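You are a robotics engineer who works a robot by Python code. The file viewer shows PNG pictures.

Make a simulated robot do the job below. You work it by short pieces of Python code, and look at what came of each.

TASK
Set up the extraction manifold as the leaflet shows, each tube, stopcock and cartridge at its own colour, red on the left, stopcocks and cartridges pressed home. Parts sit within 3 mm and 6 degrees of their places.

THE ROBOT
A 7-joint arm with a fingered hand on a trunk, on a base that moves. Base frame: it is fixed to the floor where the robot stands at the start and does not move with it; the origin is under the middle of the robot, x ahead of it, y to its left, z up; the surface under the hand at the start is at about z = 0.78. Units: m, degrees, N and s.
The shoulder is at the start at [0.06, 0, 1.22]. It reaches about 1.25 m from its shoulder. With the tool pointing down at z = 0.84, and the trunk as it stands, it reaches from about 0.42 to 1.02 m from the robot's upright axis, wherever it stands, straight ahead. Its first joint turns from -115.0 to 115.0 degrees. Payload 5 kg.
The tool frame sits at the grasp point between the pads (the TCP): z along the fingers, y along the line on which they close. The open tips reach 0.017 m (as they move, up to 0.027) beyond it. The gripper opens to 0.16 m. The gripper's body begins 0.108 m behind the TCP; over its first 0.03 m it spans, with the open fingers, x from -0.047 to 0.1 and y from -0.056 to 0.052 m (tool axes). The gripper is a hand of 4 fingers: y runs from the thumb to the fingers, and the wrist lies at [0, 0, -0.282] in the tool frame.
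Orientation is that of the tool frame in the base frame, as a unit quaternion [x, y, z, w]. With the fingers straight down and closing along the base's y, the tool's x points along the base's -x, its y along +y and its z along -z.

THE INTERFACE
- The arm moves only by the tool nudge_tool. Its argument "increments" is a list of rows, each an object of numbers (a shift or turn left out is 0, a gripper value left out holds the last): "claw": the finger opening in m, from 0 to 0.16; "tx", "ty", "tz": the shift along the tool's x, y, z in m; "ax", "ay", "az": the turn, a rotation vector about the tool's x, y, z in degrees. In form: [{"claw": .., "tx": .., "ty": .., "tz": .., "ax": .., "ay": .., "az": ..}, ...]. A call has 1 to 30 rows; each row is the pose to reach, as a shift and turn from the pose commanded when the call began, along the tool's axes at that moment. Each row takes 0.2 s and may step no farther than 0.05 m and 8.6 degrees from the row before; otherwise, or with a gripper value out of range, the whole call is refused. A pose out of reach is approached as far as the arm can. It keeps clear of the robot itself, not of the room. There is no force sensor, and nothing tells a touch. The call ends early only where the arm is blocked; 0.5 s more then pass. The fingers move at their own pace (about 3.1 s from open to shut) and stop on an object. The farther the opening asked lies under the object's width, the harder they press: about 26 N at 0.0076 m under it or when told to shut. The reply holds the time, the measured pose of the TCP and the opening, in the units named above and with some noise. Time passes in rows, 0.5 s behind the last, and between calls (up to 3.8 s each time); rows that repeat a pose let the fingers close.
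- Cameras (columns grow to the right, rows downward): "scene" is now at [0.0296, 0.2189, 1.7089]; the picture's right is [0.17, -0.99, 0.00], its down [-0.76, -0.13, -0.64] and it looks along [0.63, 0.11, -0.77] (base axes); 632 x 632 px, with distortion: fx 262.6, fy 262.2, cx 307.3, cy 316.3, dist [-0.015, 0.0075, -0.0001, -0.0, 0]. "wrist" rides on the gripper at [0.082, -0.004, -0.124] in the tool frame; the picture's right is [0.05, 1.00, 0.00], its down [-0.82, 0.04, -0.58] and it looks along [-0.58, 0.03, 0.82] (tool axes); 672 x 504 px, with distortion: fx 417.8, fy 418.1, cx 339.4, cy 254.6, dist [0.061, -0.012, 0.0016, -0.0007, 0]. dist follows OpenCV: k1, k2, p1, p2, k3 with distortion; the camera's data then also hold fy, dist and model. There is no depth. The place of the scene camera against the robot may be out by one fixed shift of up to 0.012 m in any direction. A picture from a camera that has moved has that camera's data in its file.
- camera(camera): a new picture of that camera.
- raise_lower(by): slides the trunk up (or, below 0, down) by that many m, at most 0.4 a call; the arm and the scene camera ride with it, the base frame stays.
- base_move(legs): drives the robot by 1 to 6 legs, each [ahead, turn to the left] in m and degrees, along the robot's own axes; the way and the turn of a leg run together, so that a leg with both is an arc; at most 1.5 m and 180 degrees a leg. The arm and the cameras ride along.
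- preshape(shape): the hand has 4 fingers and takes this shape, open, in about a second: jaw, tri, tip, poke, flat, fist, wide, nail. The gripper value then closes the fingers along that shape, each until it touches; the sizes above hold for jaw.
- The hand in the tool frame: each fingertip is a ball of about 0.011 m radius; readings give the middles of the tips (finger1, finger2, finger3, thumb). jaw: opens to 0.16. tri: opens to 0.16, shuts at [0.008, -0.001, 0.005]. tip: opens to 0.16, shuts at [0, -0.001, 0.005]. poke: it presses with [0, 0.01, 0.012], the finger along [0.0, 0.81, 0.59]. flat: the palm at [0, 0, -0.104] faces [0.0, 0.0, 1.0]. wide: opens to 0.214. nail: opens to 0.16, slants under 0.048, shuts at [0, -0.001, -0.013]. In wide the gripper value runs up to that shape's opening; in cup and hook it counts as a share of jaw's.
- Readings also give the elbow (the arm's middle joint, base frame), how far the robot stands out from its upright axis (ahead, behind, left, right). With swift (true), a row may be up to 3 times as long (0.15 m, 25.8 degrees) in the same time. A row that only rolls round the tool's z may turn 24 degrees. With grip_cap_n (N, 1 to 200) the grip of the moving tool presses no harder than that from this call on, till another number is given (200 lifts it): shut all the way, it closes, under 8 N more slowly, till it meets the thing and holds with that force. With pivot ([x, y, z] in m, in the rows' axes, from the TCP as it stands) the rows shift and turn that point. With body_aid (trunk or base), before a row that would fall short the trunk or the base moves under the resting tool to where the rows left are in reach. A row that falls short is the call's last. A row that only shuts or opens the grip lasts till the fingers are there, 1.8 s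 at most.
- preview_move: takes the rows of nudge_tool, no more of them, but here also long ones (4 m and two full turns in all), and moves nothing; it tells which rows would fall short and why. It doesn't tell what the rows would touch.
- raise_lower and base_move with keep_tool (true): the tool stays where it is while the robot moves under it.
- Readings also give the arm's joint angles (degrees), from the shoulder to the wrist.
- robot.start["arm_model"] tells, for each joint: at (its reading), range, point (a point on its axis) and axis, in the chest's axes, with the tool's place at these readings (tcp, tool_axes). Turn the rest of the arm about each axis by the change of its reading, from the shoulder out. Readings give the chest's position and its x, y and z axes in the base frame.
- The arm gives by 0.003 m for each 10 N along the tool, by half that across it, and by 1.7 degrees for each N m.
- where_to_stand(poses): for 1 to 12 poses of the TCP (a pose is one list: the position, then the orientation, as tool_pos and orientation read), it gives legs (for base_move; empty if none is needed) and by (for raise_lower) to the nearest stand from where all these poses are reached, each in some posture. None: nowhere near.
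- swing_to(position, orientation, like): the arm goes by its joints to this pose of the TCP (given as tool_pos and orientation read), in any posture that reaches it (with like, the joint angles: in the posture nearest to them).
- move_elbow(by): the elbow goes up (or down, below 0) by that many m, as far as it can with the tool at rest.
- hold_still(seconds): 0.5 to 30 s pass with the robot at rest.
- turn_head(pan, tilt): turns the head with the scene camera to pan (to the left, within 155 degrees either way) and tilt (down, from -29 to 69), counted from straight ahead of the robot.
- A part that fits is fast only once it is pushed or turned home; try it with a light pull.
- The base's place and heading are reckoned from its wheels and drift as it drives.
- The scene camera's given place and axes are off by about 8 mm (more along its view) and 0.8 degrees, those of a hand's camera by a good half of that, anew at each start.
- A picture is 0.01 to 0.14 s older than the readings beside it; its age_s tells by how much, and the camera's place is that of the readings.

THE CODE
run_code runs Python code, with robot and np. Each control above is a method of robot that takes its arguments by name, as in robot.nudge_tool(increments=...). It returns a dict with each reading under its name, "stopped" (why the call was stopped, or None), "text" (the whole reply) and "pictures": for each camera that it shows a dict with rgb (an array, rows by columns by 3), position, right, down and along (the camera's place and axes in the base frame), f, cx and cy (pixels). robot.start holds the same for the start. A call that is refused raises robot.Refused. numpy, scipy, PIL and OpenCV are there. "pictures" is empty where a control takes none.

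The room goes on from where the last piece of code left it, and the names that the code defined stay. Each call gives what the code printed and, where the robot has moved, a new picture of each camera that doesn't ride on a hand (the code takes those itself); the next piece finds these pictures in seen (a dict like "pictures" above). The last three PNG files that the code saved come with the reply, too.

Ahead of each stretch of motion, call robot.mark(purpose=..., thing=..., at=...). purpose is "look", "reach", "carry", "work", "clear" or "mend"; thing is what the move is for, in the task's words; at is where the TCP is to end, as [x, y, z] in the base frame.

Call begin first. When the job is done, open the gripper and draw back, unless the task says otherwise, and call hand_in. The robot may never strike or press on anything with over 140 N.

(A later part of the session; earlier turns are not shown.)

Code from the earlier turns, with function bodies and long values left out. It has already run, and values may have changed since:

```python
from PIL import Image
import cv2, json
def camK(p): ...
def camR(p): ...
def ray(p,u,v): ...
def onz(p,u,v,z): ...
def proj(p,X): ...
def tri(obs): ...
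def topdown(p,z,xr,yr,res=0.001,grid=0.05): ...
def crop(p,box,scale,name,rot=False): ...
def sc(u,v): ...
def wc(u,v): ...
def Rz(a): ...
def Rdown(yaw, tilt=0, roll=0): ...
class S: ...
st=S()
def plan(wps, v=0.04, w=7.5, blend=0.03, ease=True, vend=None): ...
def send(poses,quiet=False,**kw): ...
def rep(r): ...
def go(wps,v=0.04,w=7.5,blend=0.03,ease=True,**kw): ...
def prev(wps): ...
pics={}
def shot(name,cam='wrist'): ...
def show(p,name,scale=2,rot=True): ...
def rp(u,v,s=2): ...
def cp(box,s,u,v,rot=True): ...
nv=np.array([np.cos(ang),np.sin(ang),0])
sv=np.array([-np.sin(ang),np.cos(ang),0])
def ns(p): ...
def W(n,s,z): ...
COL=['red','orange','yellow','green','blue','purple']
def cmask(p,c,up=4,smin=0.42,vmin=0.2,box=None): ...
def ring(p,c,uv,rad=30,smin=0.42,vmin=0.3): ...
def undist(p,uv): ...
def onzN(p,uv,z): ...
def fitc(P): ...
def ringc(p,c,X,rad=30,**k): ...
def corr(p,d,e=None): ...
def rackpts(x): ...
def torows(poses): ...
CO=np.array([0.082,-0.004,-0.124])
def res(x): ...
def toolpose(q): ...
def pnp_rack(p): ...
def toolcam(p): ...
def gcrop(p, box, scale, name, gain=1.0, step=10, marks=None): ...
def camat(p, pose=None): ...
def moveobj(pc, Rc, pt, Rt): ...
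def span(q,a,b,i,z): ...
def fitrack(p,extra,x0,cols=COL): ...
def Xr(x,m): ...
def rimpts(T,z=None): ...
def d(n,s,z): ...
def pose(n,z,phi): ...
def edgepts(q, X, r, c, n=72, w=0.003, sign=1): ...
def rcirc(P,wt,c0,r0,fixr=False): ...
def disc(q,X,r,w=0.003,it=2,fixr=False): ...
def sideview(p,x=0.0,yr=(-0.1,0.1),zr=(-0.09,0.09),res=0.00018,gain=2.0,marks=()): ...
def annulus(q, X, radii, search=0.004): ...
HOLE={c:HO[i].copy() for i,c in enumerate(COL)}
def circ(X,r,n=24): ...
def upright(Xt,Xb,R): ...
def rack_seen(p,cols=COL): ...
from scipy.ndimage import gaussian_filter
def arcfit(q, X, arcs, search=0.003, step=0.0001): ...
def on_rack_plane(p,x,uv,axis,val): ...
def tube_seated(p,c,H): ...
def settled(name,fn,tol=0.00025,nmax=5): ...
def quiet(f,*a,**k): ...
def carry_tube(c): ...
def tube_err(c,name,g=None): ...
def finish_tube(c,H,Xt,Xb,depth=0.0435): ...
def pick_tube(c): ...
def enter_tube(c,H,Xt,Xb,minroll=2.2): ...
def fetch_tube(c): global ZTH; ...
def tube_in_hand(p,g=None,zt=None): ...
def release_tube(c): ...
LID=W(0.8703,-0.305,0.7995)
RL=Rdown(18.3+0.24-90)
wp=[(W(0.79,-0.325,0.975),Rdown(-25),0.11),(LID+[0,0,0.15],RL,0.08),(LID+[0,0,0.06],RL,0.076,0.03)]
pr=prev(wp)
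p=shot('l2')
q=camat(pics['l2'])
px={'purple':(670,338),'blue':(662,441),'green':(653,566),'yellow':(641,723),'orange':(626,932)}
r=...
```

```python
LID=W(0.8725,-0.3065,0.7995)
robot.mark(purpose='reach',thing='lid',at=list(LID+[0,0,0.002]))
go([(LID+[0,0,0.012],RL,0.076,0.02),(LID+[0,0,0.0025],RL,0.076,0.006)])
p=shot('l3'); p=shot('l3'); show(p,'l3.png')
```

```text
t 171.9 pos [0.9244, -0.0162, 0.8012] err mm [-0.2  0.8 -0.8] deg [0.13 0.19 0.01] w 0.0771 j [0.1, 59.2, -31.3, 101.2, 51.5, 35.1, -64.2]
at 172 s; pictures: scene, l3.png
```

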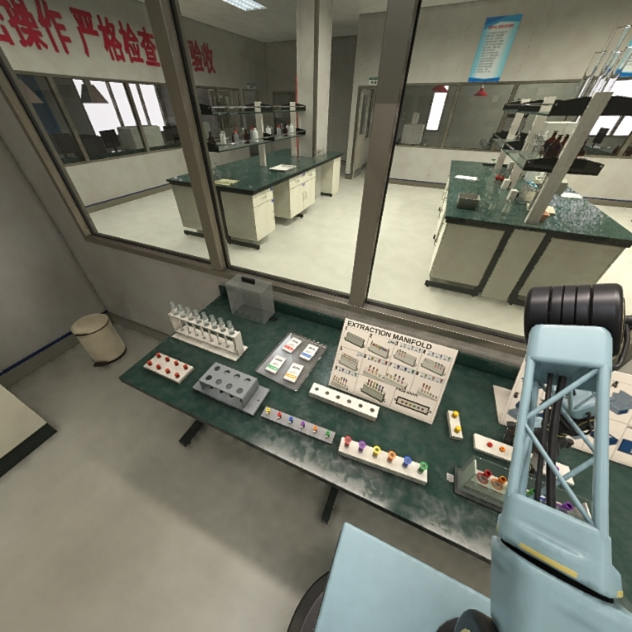

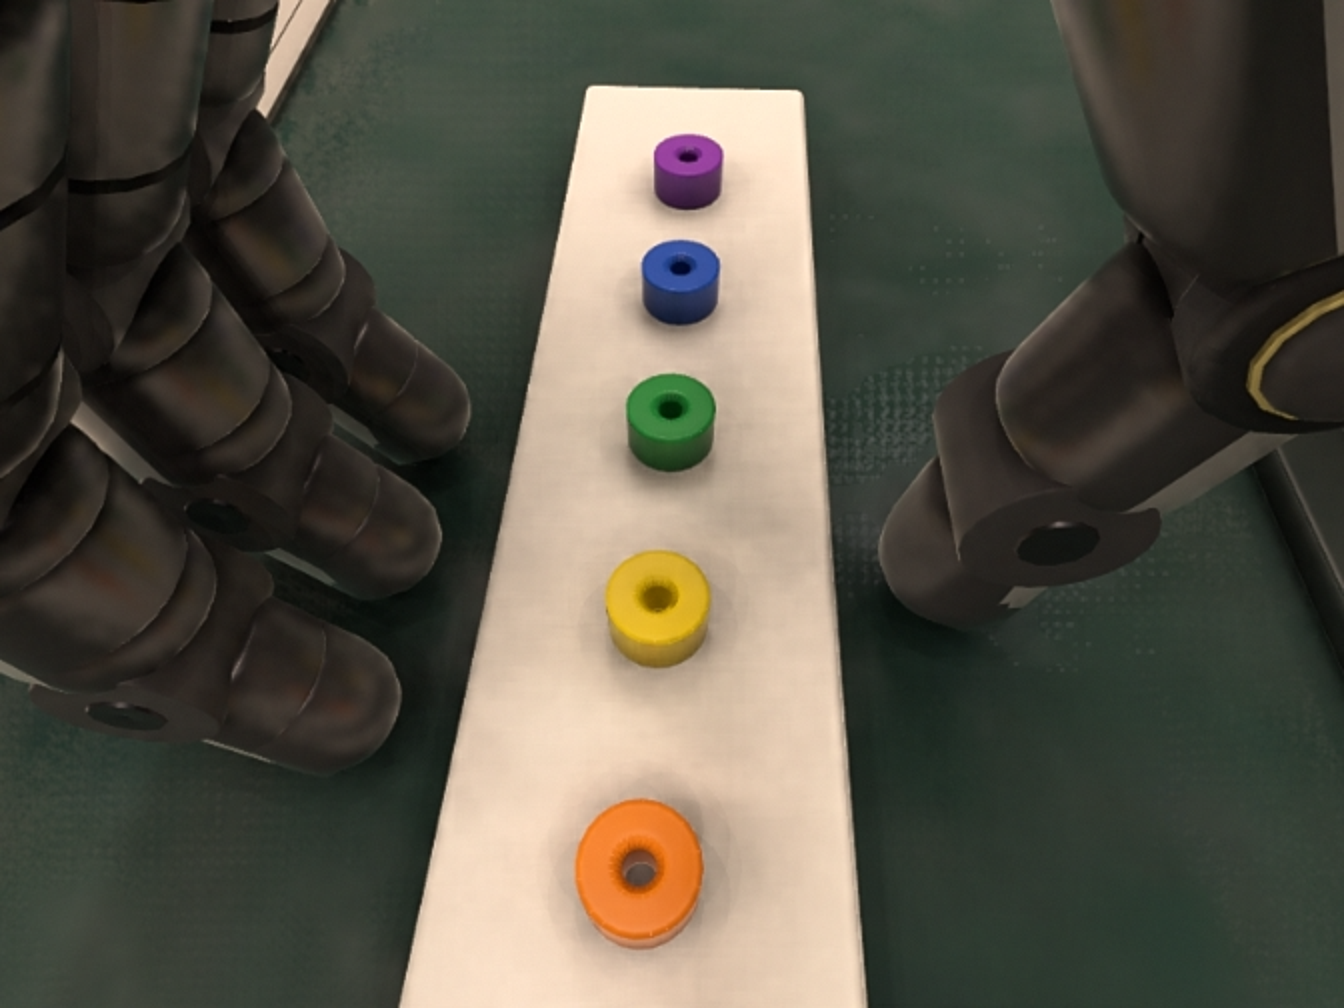

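```python
def lidfit(p,px,scale2=True):
    # lid pose in the tool frame from the port tops (collinear, pitch 0.0381)
    from scipy.optimize import least_squares
    TC=toolcam(p); cols=list(px); idx=np.array([['red','orange','yellow','green','blue','purple'].index(c) for c in cols])
    uv=np.array([rp(*px[c]) for c in cols])
    def f(x):
        d=np.array([-1,x[3],x[4]]); d/=np.linalg.norm(d)
        P=x[:3]+np.outer((idx-2.5)*0.0381,d)
        return (proj(TC,P)-uv).ravel()
    o=least_squares(f,[0,0,-0.008,0,0]); return o.x,np.round(o.fun,1)
px={'purple':(688,154),'blue':(681,265),'green':(671,406),'yellow':(658,596),'orange':(639,868)}
print(lidfit(pics['l3'],px))
TC=toolcam(pics['l3'])
for u,v in [(588,86),(802,91),(401,1000),(863,1000)]:
    print(np.round(onz(TC,*rp(u,v),0.002),4))
Image.fromarray(sideview(pics['l3'],0.0)).save('sv.png')
```

```text
(array([-0.00075663, -0.00123759, -0.01001776, -0.00500958,  0.00107249]), array([-0.2, -0. ,  0.2,  0.1,  0.1, -0.2,  0.1,  0.1, -0.1, -0. ]))
[-0.1445  0.0271  0.002 ]
[-0.1445 -0.0309  0.002 ]
[0.0704 0.0283 0.002 ]
[ 0.0675 -0.0295  0.002 ]
at 172 s; pictures: sv.png
```

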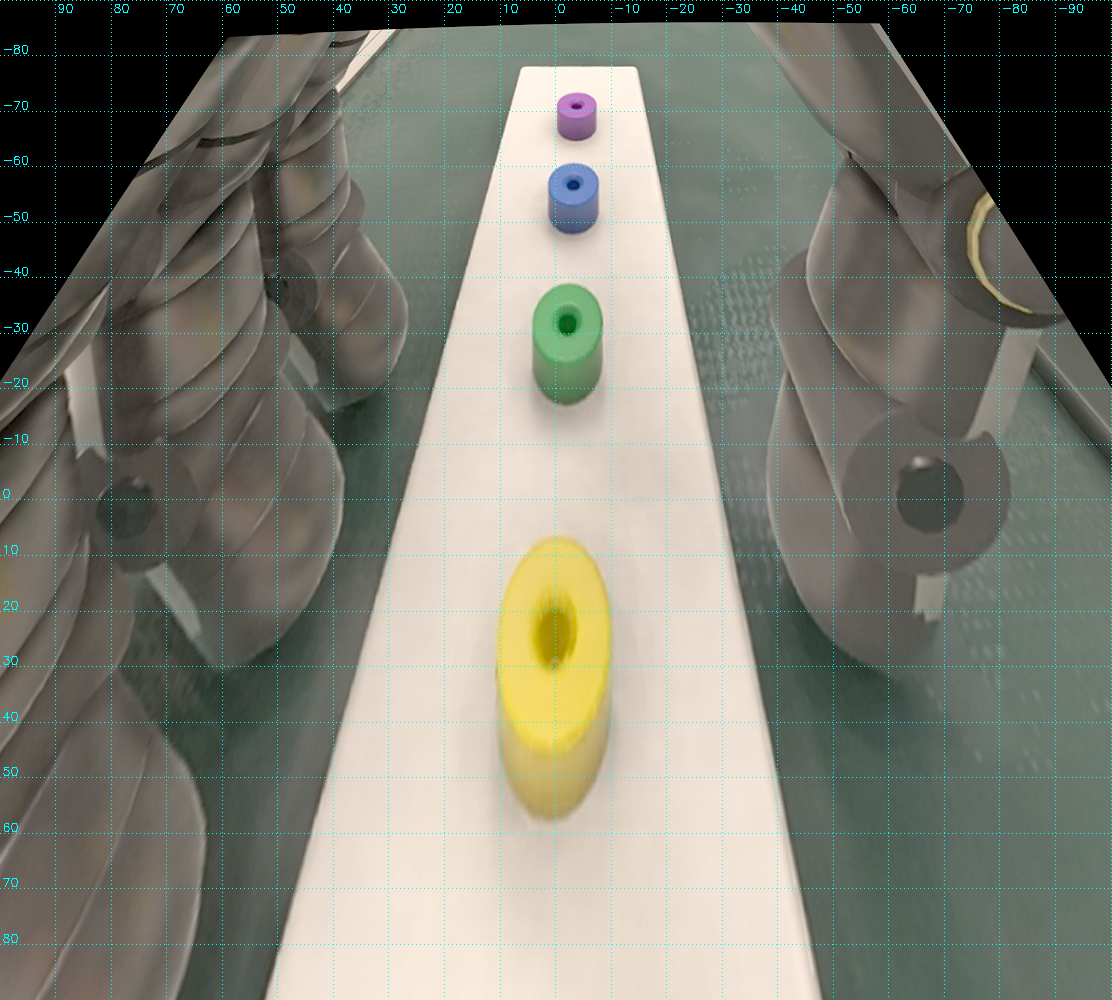

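```python
send([(st.p+[0,0,-0.0006],RL,0.066),(st.p+[0,0,-0.0006],RL,0.055),(st.p+[0,0,-0.0006],RL,0.042),(st.p+[0,0,-0.0006],RL,0.042)],grip_cap_n=26)
print(st.last['fingertips'])
p=shot('l4'); show(p,'l4.png')
```

```text
t 173.9 pos [0.923, -0.0159, 0.799] err mm [-1.6  1.1 -2.4] deg [ 0.28 -0.2   0.1 ] w 0.054 j [0.2, 59.3, -31.2, 101.2, 51.6, 34.9, -64.4]
[[0.03, 0.0385, 0.0064], [-0.0009, 0.0385, 0.0063], [-0.0303, 0.0375, 0.0062], [0.0002, -0.0379, 0.0037]]
at 174 s; pictures: scene, l4.png
```

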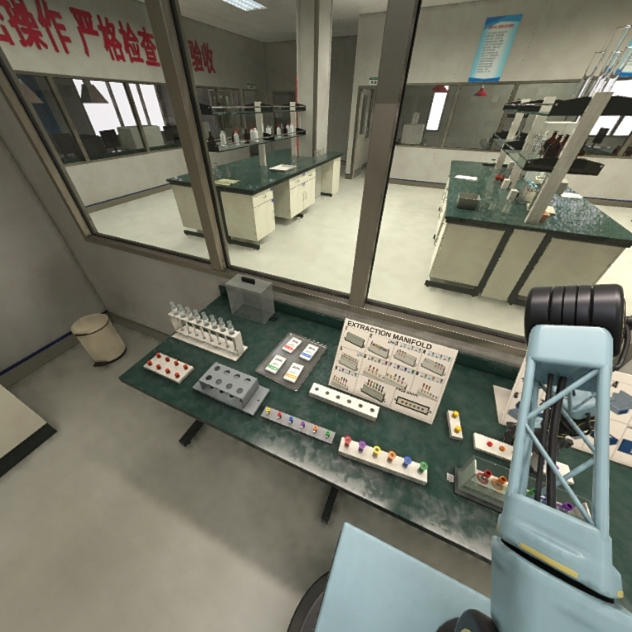

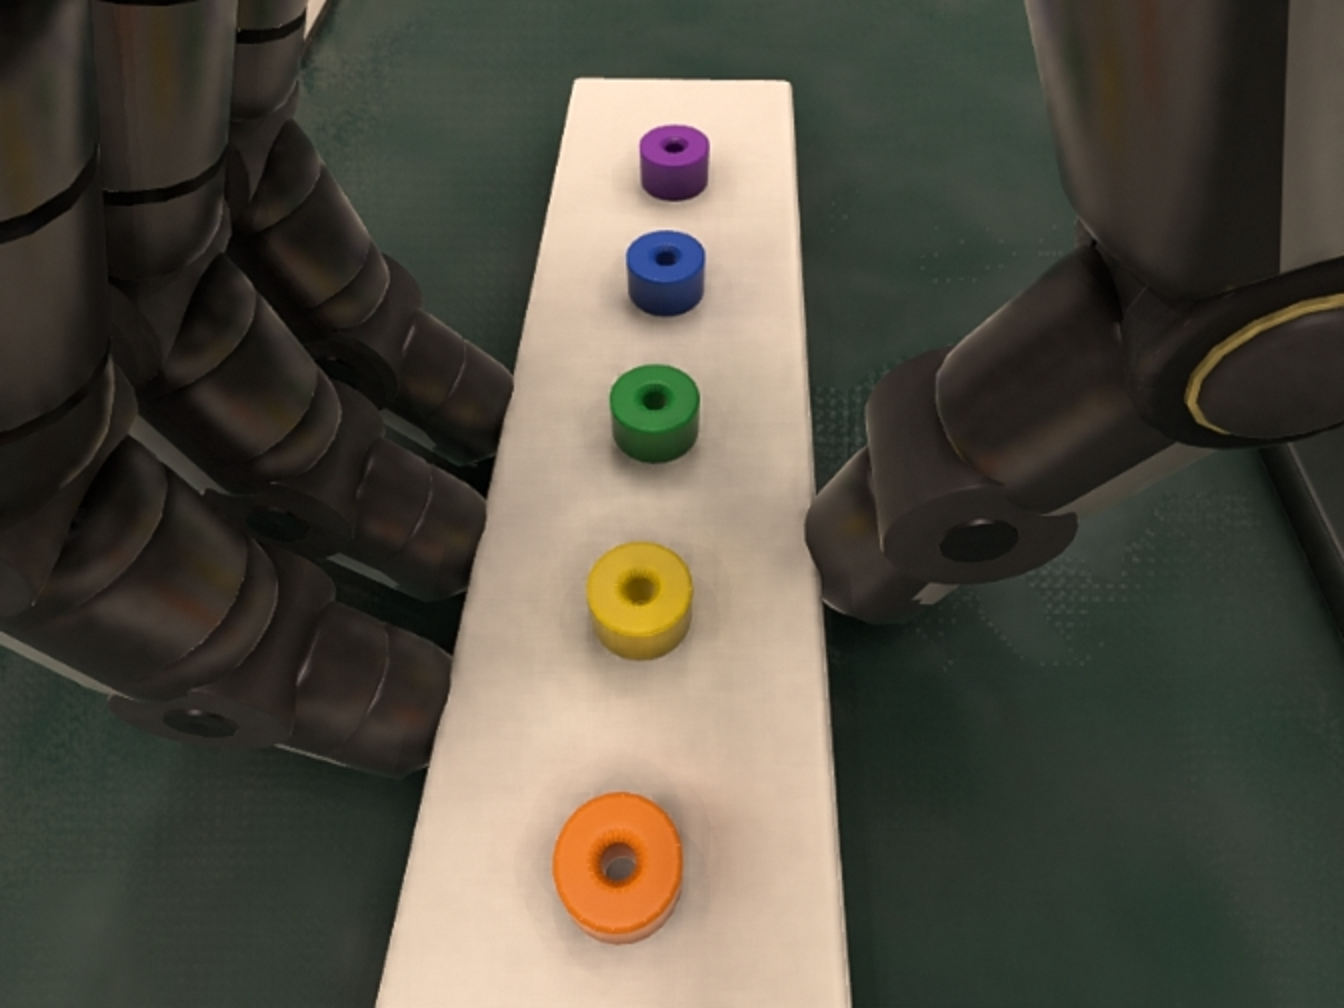

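```python
RT=Rdown(18.3-0.3-90)
robot.mark(purpose='carry',thing='lid',at=list(W(0.712,-0.2525,0.925)))
p0=st.p.copy()
wps=[(p0+[0,0,0.02],RL,None,0.015),(W(0.862,-0.295,0.925),RL,None,0.035),(W(0.83,-0.27,0.95),RT,None,0.035),(W(0.772,-0.2525,0.948),RT,None,0.025)]
go(wps)
print(st.last['fingertips'])
p=shot('l5'); p=shot('l5'); show(p,'l5.png')
```

```text
t 176.3 pos [0.8105, 0.0057, 0.9474] err mm [-1.7  3.  -0.6] deg [ 0.03 -0.16  0.07] w 0.054 j [-10.5, 39.1, -40.3, 121.2, 44.5, 35.6, -61.9]
[[0.03, 0.0385, 0.0064], [-0.0009, 0.0385, 0.0063], [-0.0303, 0.0375, 0.0062], [0.0002, -0.0379, 0.0037]]
at 176 s; pictures: scene, l5.png
```

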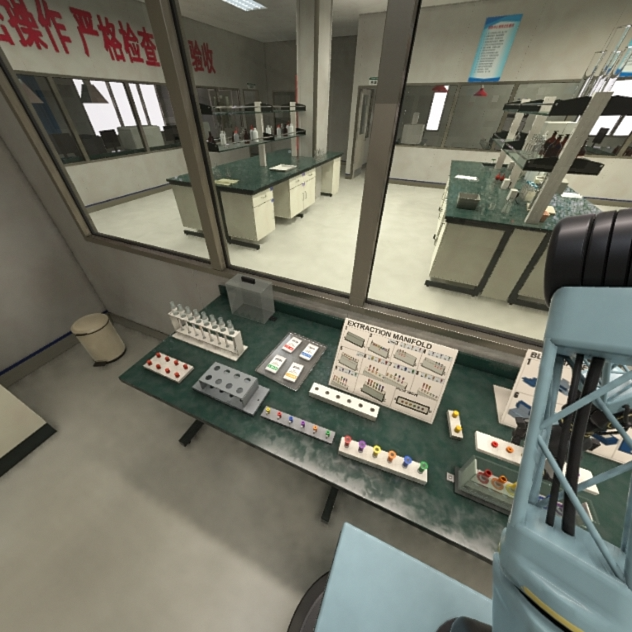

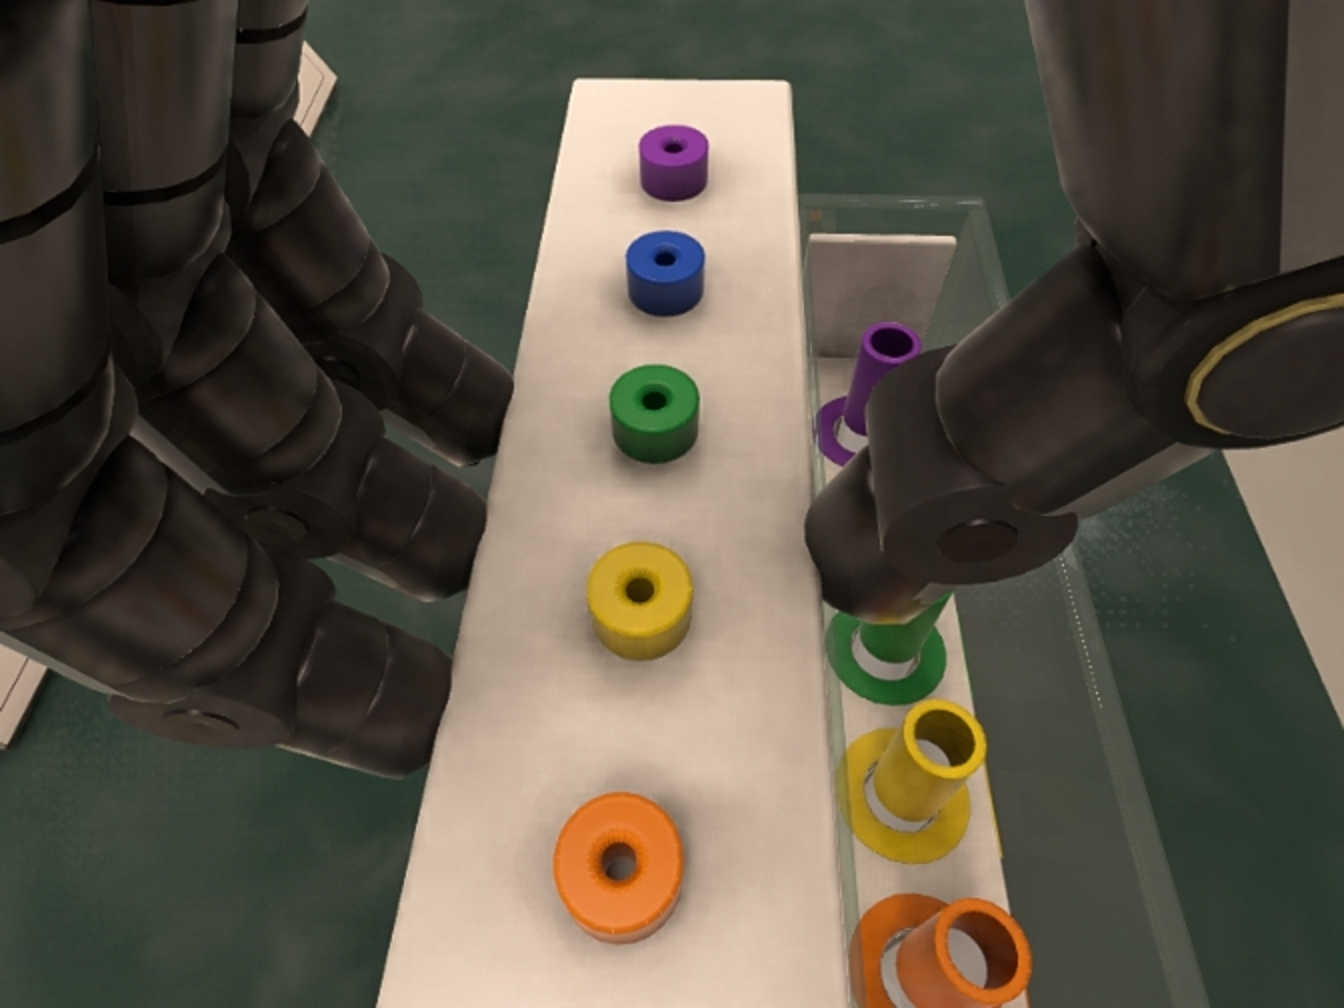

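```python
p=pics['l5']; q=camat(p); TC=toolcam(p)
px={'purple':(674,146),'blue':(665,256),'green':(654,397),'yellow':(639,587),'orange':(618,860)}
x,res=lidfit(p,px); print(x,res)
# refine with the top circles
for c,(u,v) in px.items():
    X=onz(TC,*rp(u,v),x[2]); X2,s_,sc=annulus(TC,X,[0.0079],0.001); print(c,np.round(X,4),np.round(X2,4),round(s_,3))
for u,v in [(575,78),(790,81),(378,1000),(848,1000)]:
    print(np.round(onz(TC,*rp(u,v),x[2]+0.011),4))
print('tank')
for u,v in [(983,197),(800,195),(968,209),(1206,1000),(1175,1000),(956,237),(810,235)]:
    print((u,v),ns(onz(q,*rp(u,v),0.913)),ns(onz(q,*rp(u,v),0.907)))
for c in ['green','yellow']:
    print(c,ns(HOLE[c]),proj(q,HOLE[c]))
gcrop(p,(150,340,300,440),8,'c1.png',1.5)
gcrop(p,(40,0,280,220),5,'c2.png',1.5)
```

```text
[-1.12522465e-03  1.65183553e-03 -1.18546637e-02  9.49621972e-05
  2.88645395e-03] [ 0.1  0.1 -0.1 -0.1 -0.1 -0.2 -0.1  0.2  0.1 -0. ]
purple [-0.0959  0.0016 -0.0119] [-0.0963  0.0017 -0.0119] 1.001
blue [-0.0581  0.0017 -0.0119] [-0.0583  0.0017 -0.0119] 1.001
green [-0.0202  0.0017 -0.0119] [-0.0203  0.0017 -0.0119] 1.0
yellow [ 0.018   0.0017 -0.0119] [ 0.0179  0.0016 -0.0119] 1.013
orange [ 0.056   0.0016 -0.0119] [ 0.0559  0.0016 -0.0119] 1.007
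[-0.143   0.0303 -0.0009]
[-0.1441 -0.0273 -0.0009]
[ 0.0707  0.0303 -0.0009]
[ 0.0678 -0.0272 -0.0009]
tank
(983, 197) [ 0.6816 -0.3993  0.913 ] [ 0.6784 -0.4079  0.907 ]
(800, 195) [ 0.7363 -0.3989  0.913 ] [ 0.7351 -0.4076  0.907 ]
(968, 209) [ 0.6869 -0.3934  0.913 ] [ 0.6839 -0.4018  0.907 ]
(1206, 1000) [ 0.6831 -0.1915  0.913 ] [ 0.6799 -0.1922  0.907 ]
(1175, 1000) [ 0.6878 -0.1911  0.913 ] [ 0.6848 -0.1918  0.907 ]
(956, 237) [ 0.6923 -0.3803  0.913 ] [ 0.6894 -0.3882  0.907 ]
(810, 235) [ 0.7342 -0.3801  0.913 ] [ 0.7329 -0.388   0.907 ]
green [ 0.7106 -0.2719  0.8595] [[225.51251675 174.21309076]]
yellow [ 0.7106 -0.2338  0.8595] [[216.28739435 101.03397768]]
at 176 s; pictures: c1.png, c2.png
```

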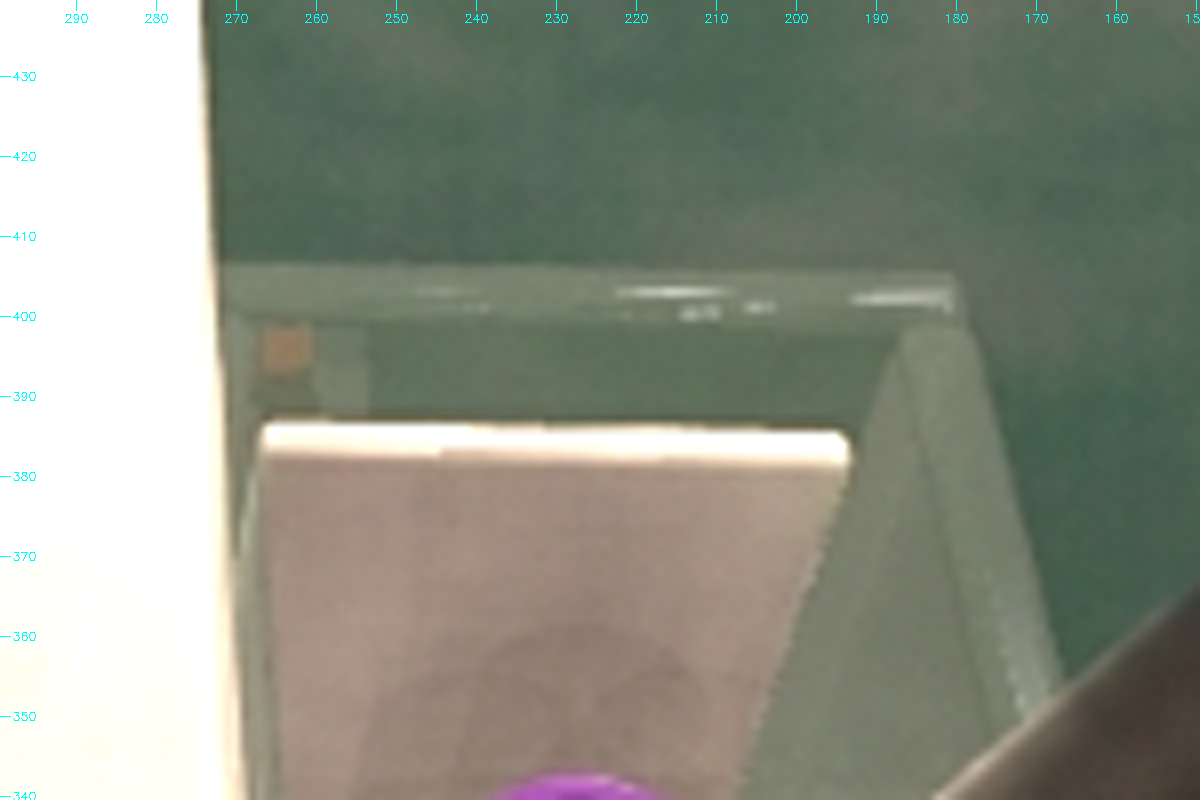

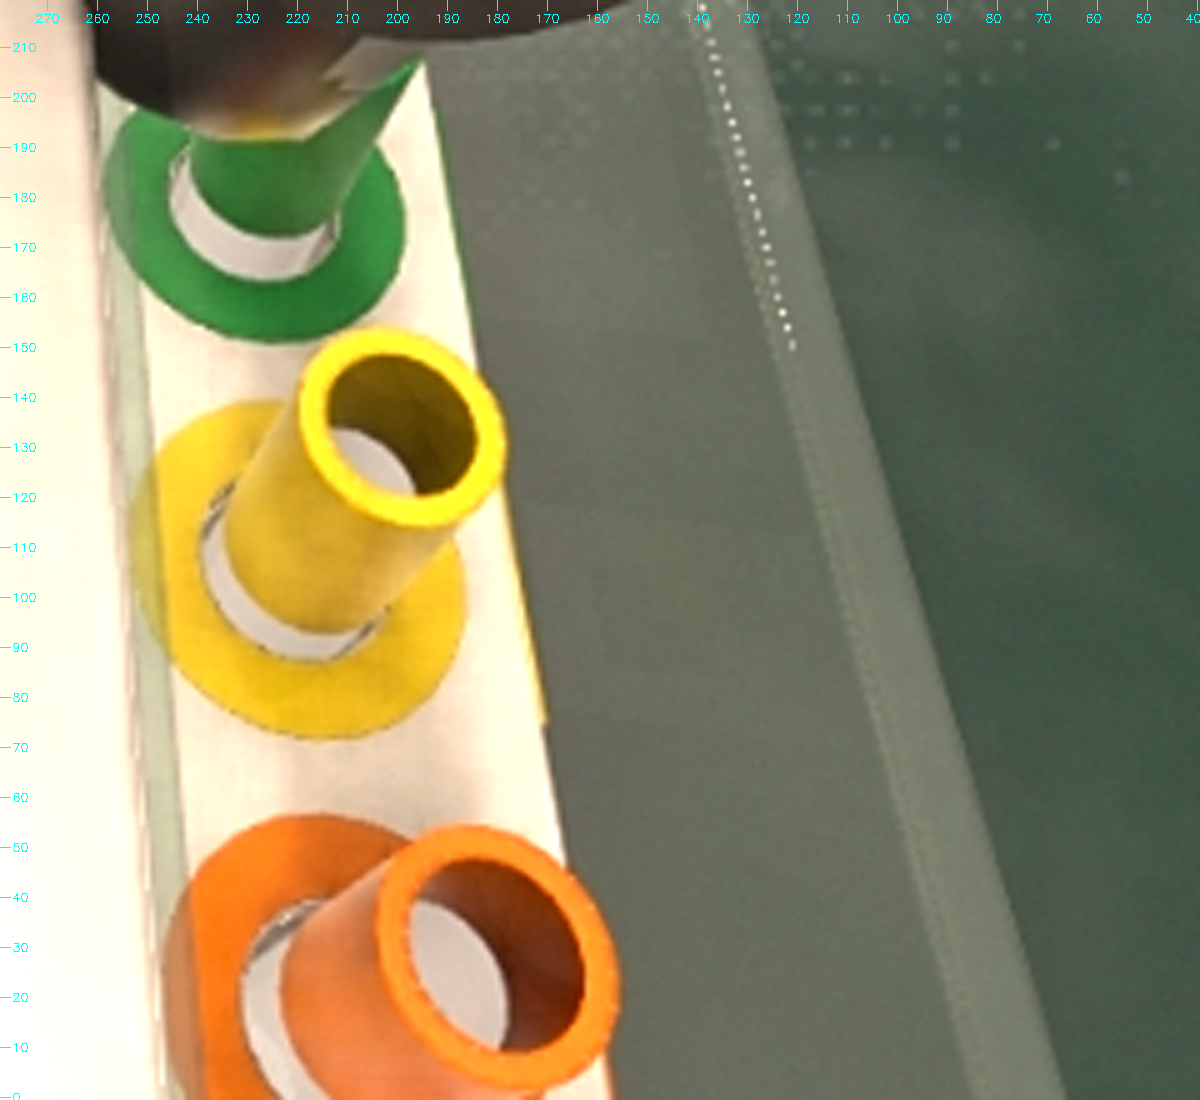

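```python
def edgeline(q,P0,P1,dirv,w=0.002,n=25,sign=0):
    # strongest grey step across a straight edge, per sample: offsets along dirv
    from scipy.ndimage import gaussian_filter1d
    g=q['rgb'].astype(np.float32).mean(2); t=np.linspace(-w,w,81); out=[]
    P=np.linspace(P0,P1,n)[:,None]+t[None,:,None]*np.array(dirv)[None,None]
    uv=proj(q,P.reshape(-1,3)).astype(np.float32); v=cv2.remap(g,uv[:,0].reshape(n,81),uv[:,1].reshape(n,81),cv2.INTER_CUBIC)
    d=gaussian_filter1d(v.mean(0),2,order=1); d=np.abs(d) if sign==0 else d*sign
    k=d[3:-3].argmax()+3; return t[k],d[k]
for z in [0.913,0.914]:
    print('z',z)
    for s0,s1 in [(-0.39,-0.375),(-0.26,-0.24),(-0.215,-0.195)]:
        o,d=edgeline(q,W(0.6825,s0,z),W(0.6825,s1,z),nv,0.0035,sign=1); print(' near outer',s0,round(0.6825+o,4),round(d,2))
    o,d=edgeline(q,W(0.70,-0.399,z),W(0.73,-0.399,z),sv,0.003,sign=1); print(' right outer',round(-0.399+o,4),d)
    o,d=edgeline(q,W(0.69,-0.394,z),W(0.722,-0.394,z),sv,0.003,sign=-1); print(' right inner',round(-0.394+o,4),d)
    o,d=edgeline(q,W(0.735,-0.23,z),W(0.735,-0.2,z),nv,0.003,sign=-1); print(' far inner',round(0.735+o,4),d)
for c in ['green','yellow','orange','purple']:
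    X,s_,sc=annulus(q,HOLE[c]+W(0.0012,-0.003,0),[0.0165,0.0088],0.002); print(c,ns(X),ns(X-HOLE[c]),round(s_,3),round(sc,2))
```

```text
z 0.913
 near outer -0.39 0.6815 2.09
 near outer -0.26 0.6823 2.63
 near outer -0.215 0.6826 3.07
 right outer -0.3999 1.0753573
 right inner -0.3965 0.9113747
 far inner 0.7358 3.6457694
z 0.914
 near outer -0.39 0.6822 2.1
 near outer -0.26 0.6829 2.64
 near outer -0.215 0.6832 3.16
 right outer -0.3985 1.0743947
 right inner -0.395 0.88891155
 far inner 0.7359 3.6775951
green [ 0.7121 -0.2744  0.8595] [ 0.0015 -0.0025  0.    ] 0.97 1.17
yellow [ 0.7125 -0.2363  0.8595] [ 0.0019 -0.0025  0.    ] 0.969 1.11
orange [ 0.7127 -0.1979  0.8595] [ 0.002  -0.0022  0.    ] 0.982 0.88
purple [ 0.7114 -0.3509  0.8595] [ 0.001  -0.0028  0.    ] 0.977 0.71
at 176 s; pictures: none, as the robot has not moved
```

```python
go([(W(0.735,-0.2545,0.941),RT,None,0.02),(W(0.7224,-0.2545,0.936),RT,None,0.006)])
p=shot('l6'); p=shot('l6'); show(p,'l6.png')
q=camat(p)
z=0.9135
for s0,s1 in [(-0.39,-0.375),(-0.37,-0.35),(-0.215,-0.195)]:
    o,d=edgeline(q,W(0.6825,s0,z),W(0.6825,s1,z),nv,0.0035,sign=1); print(' near outer',s0,round(0.6825+o,4),round(d,2))
gcrop(p,(220,380,320,470),10,'c1.png',1.5,marks=proj(q,[W(0.6822,-0.398,z),W(0.6875,-0.398,z),W(0.6875,-0.393,z)]))
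```

```text
t 178.1 pos [0.7644, -0.0136, 0.9354] err mm [-1.4  1.2 -0.6] deg [0.16 0.03 0.07] w 0.054 j [-7.1, 36.7, -37.9, 127.3, 46.1, 30.7, -67.1]
 near outer -0.39 0.682 1.26
 near outer -0.37 0.6821 1.82
 near outer -0.215 0.6832 3.18
at 178 s; pictures: scene, l6.png, c1.png
```

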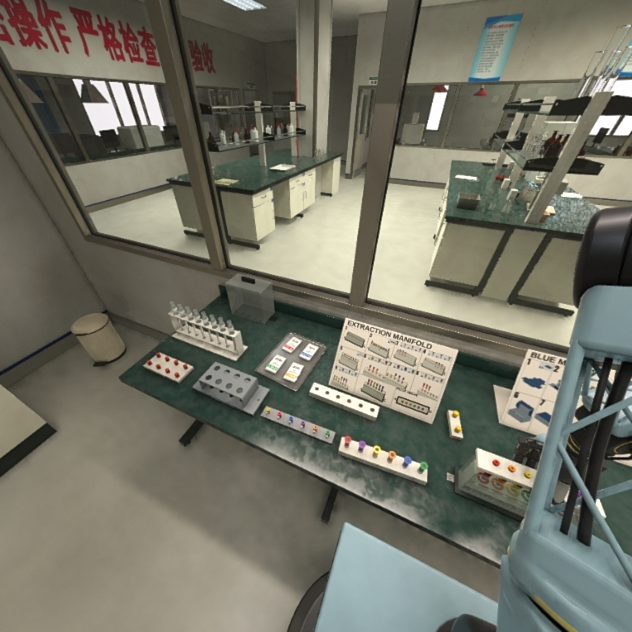

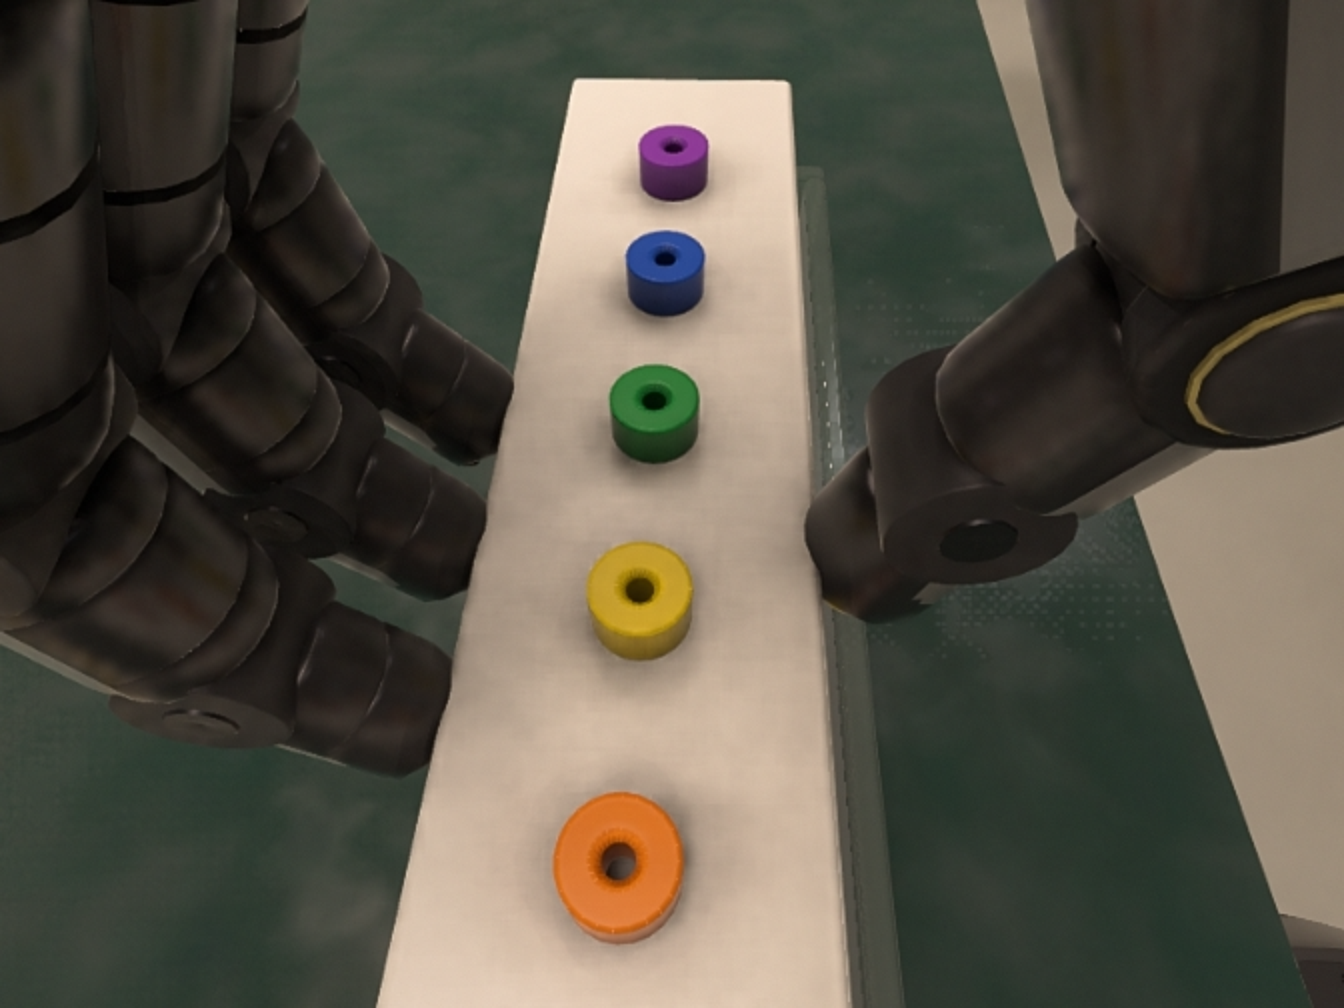

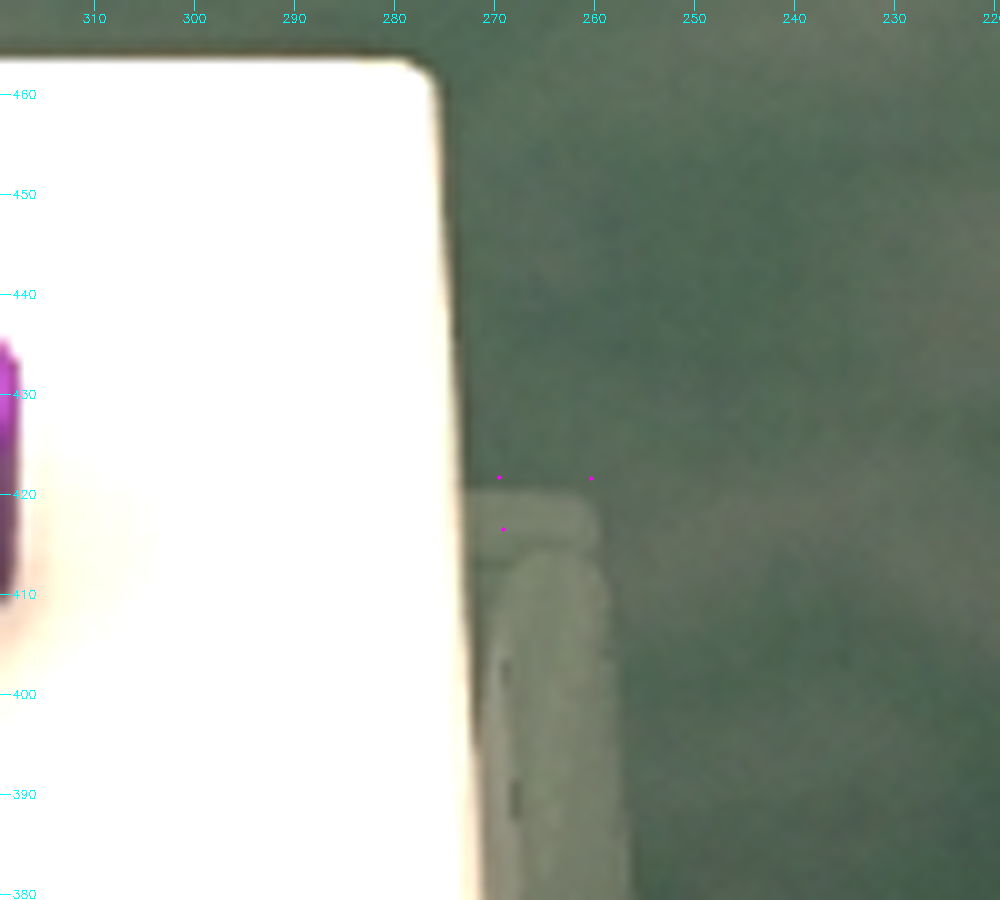

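```python
go([(W(0.7115,-0.2526,0.9345),RT,None,0.006),(W(0.7101,-0.2526,0.932),RT,None,0.002),(W(0.7101,-0.2526,0.9245),RT,None,0.002)],blend=0.002)
print(st.last['fingertips'])
p=shot('l7'); p=shot('l7'); show(p,'l7.png')
TC=toolcam(p)
def lidports(p,x0,cols=('orange','yellow','green','blue','purple')):
    TC=toolcam(p); px={}
    for c in cols:
        X=x0[:3]+np.array([-1,x0[3],x0[4]])*(COL.index(c)-2.5)*0.0381
        X2,s_,sc=annulus(TC,X,[0.0079],0.003); u,v=proj(TC,X2)[0]; px[c]=((671-u+0.5)*2-0.5,(503-v+0.5)*2-0.5)
    return lidfit(p,px)
print(lidports(pics['l6'],x)); print(lidports(p,x))
```

```text
t 180.1 pos [0.7527, -0.0166, 0.9267] err mm [-0.8  0.3  2.2] deg [ 0.03 -0.16 -0.02] w 0.054 j [-5.8, 36.8, -36.6, 129.1, 48.6, 28.6, -70.3]
[[0.03, 0.0385, 0.0064], [-0.0009, 0.0385, 0.0063], [-0.0293, 0.0372, 0.0055], [0.0002, -0.0379, 0.0037]]
(array([-0.00133008,  0.00167359, -0.01161323,  0.00065406, -0.00117874]), array([-0. , -0. ,  0. ,  0.2,  0. , -0.2,  0. ,  0. , -0.1,  0. ]))
(array([-0.00126489,  0.00165114, -0.01197806, -0.00148292,  0.00109318]), array([-0. , -0.1,  0. ,  0.2,  0. , -0.2, -0. , -0. ,  0. ,  0.1]))
at 180 s; pictures: scene, l7.png
```

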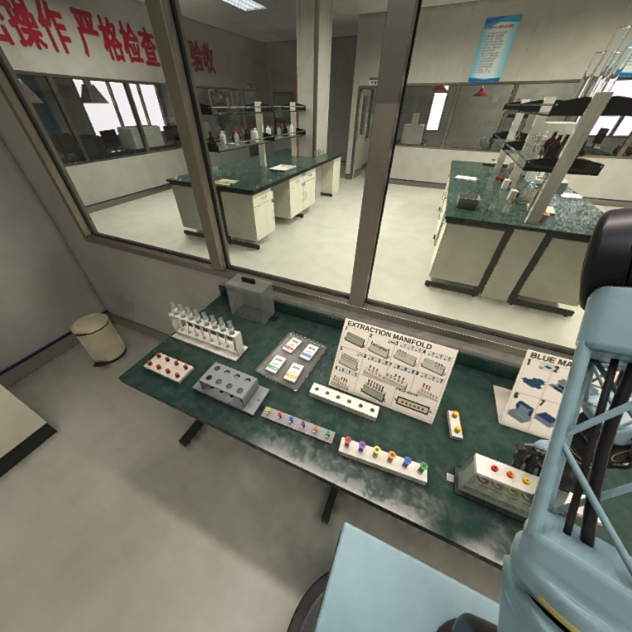

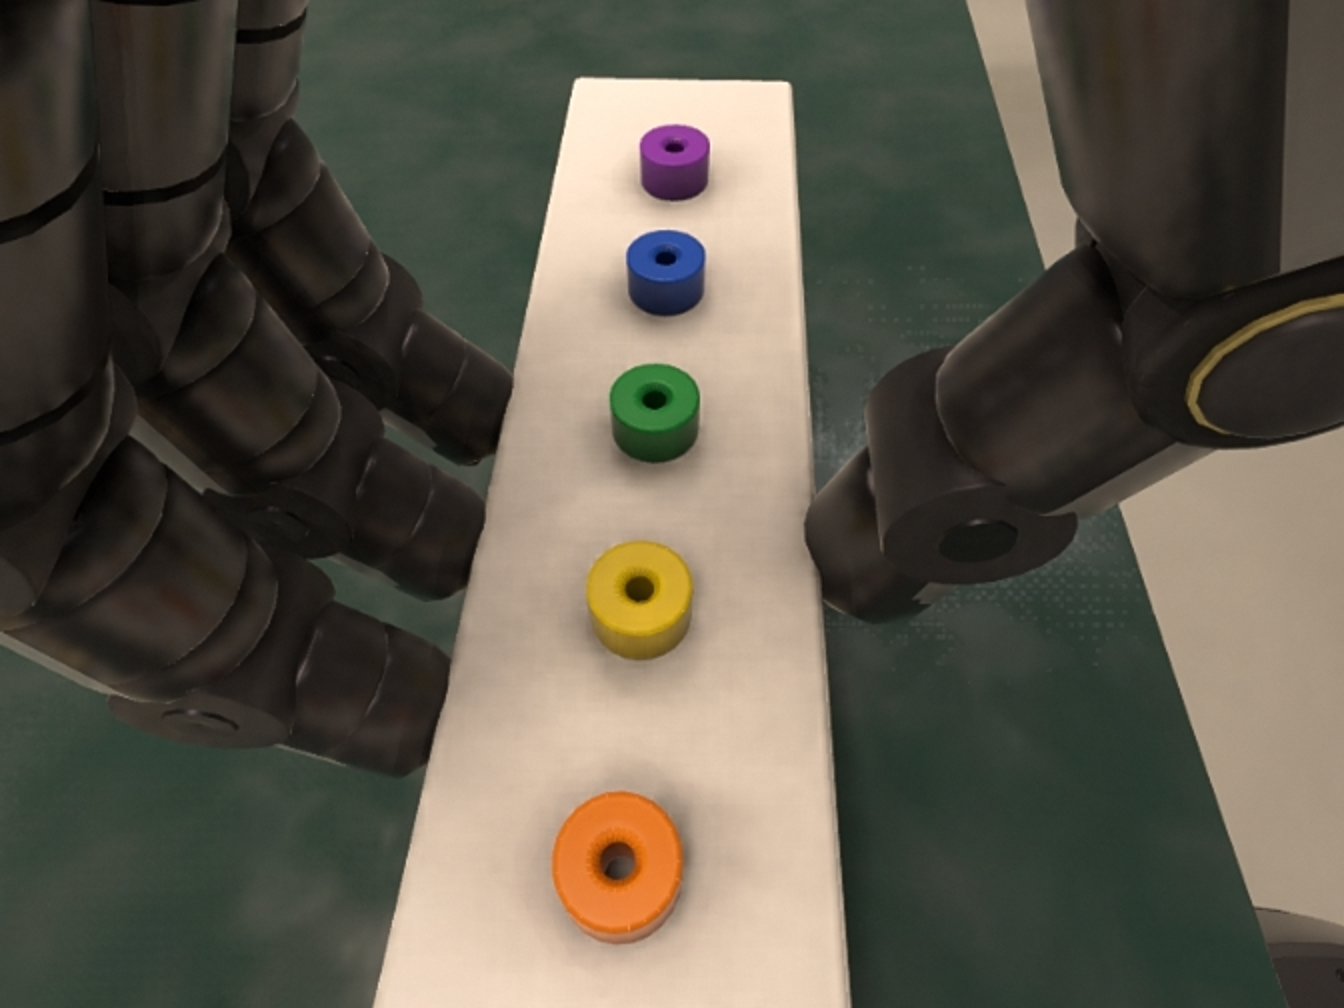

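```python
for i in range(4):
    r=robot.camera(camera='wrist'); print(r.get('tool_pos'),np.round(r['pictures']['wrist']['position'],4))
print(np.round(camat(pics['l7'])['position'],4), np.round(st.p+st.R.apply(CO),4))
# camera motion from the bench texture between l5/l6 and l7
def benchalign(pa,pb,nr,sr,z=0.783):
    from scipy.optimize import least_squares
    qa=camat(pa); qb=camat(pb)
    N,S=np.meshgrid(np.arange(*nr,0.001),np.arange(*sr,0.001)); P=N.ravel()[:,None]*nv+S.ravel()[:,None]*sv+[0,0,z]
    def prep(p):
        g=np.log(p['rgb'].astype(np.float32).mean(2)+5); return gaussian_filter(g,1.2)-gaussian_filter(g,8)
    def msk(p):
        im=cv2.GaussianBlur(p['rgb'],(0,0),1.5).astype(int); m=((im[...,1]-im[...,0])>6).astype(np.uint8); m[:3]=0;m[-3:]=0;m[:,:3]=0;m[:,-3:]=0
        return cv2.erode(m,np.ones((21,21),np.uint8))
    A,B=prep(pa),prep(pb); ma,mb=msk(pa),msk(pb)
    ua=proj(qa,P); ub=proj(qb,P)
    ok=np.all((ua>5)&(ua<[666,498])&(ub>5)&(ub<[666,498]),1); P=P[ok]; ua=ua[ok]; ub=ub[ok]
    ok=(ma[ua[:,1].astype(int),ua[:,0].astype(int)]>0)&(mb[ub[:,1].astype(int),ub[:,0].astype(int)]>0); P=P[ok]; ua=ua[ok]
    from scipy.ndimage import map_coordinates as mc
    a=mc(A,ua[:,::-1].T,order=1)
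    def f(x):
        u=proj(qb,P-(x[0]*nv+x[1]*sv+[0,0,x[2]])*1e-3); return mc(B,u[:,::-1].T,order=1)-a
    o=least_squares(f,[0,0,0.],loss='soft_l1',f_scale=0.01,diff_step=None,x_scale=1.0,method='trf',jac='3-point'); return np.round(o.x,2),len(P),np.std(o.fun),np.std(a)
print(benchalign(pics['l6'],pics['l7'],(0.55,1.1),(-0.9,-0.1)))
print(benchalign(pics['l5'],pics['l6'],(0.55,1.1),(-0.9,-0.1)))
print(benchalign(pics['l5'],pics['l7'],(0.55,1.1),(-0.9,-0.1)))
s=shot('s_l7','scene'); Image.fromarray(s['rgb'][430:540,435:560]).resize((1125,990),Image.BICUBIC).save('c1.png')
```

```text
None [0.7226 0.0599 1.0513]
None [0.7226 0.0599 1.0513]
None [0.7226 0.0599 1.0513]
None [0.7226 0.0599 1.0513]
[0.7238 0.0568 1.0463] [0.7244 0.0599 1.0485]
(array([ 0.45, -0.91,  3.15]), 41933, np.float32(0.012783008), np.float32(0.022877092))
(array([ 0.35, -2.36, -0.07]), 24507, np.float32(0.012806161), np.float32(0.02017331))
(array([ 0.6 , -3.29,  2.24]), 18976, np.float32(0.018713837), np.float32(0.019999254))
at 180 s; pictures: c1.png
```

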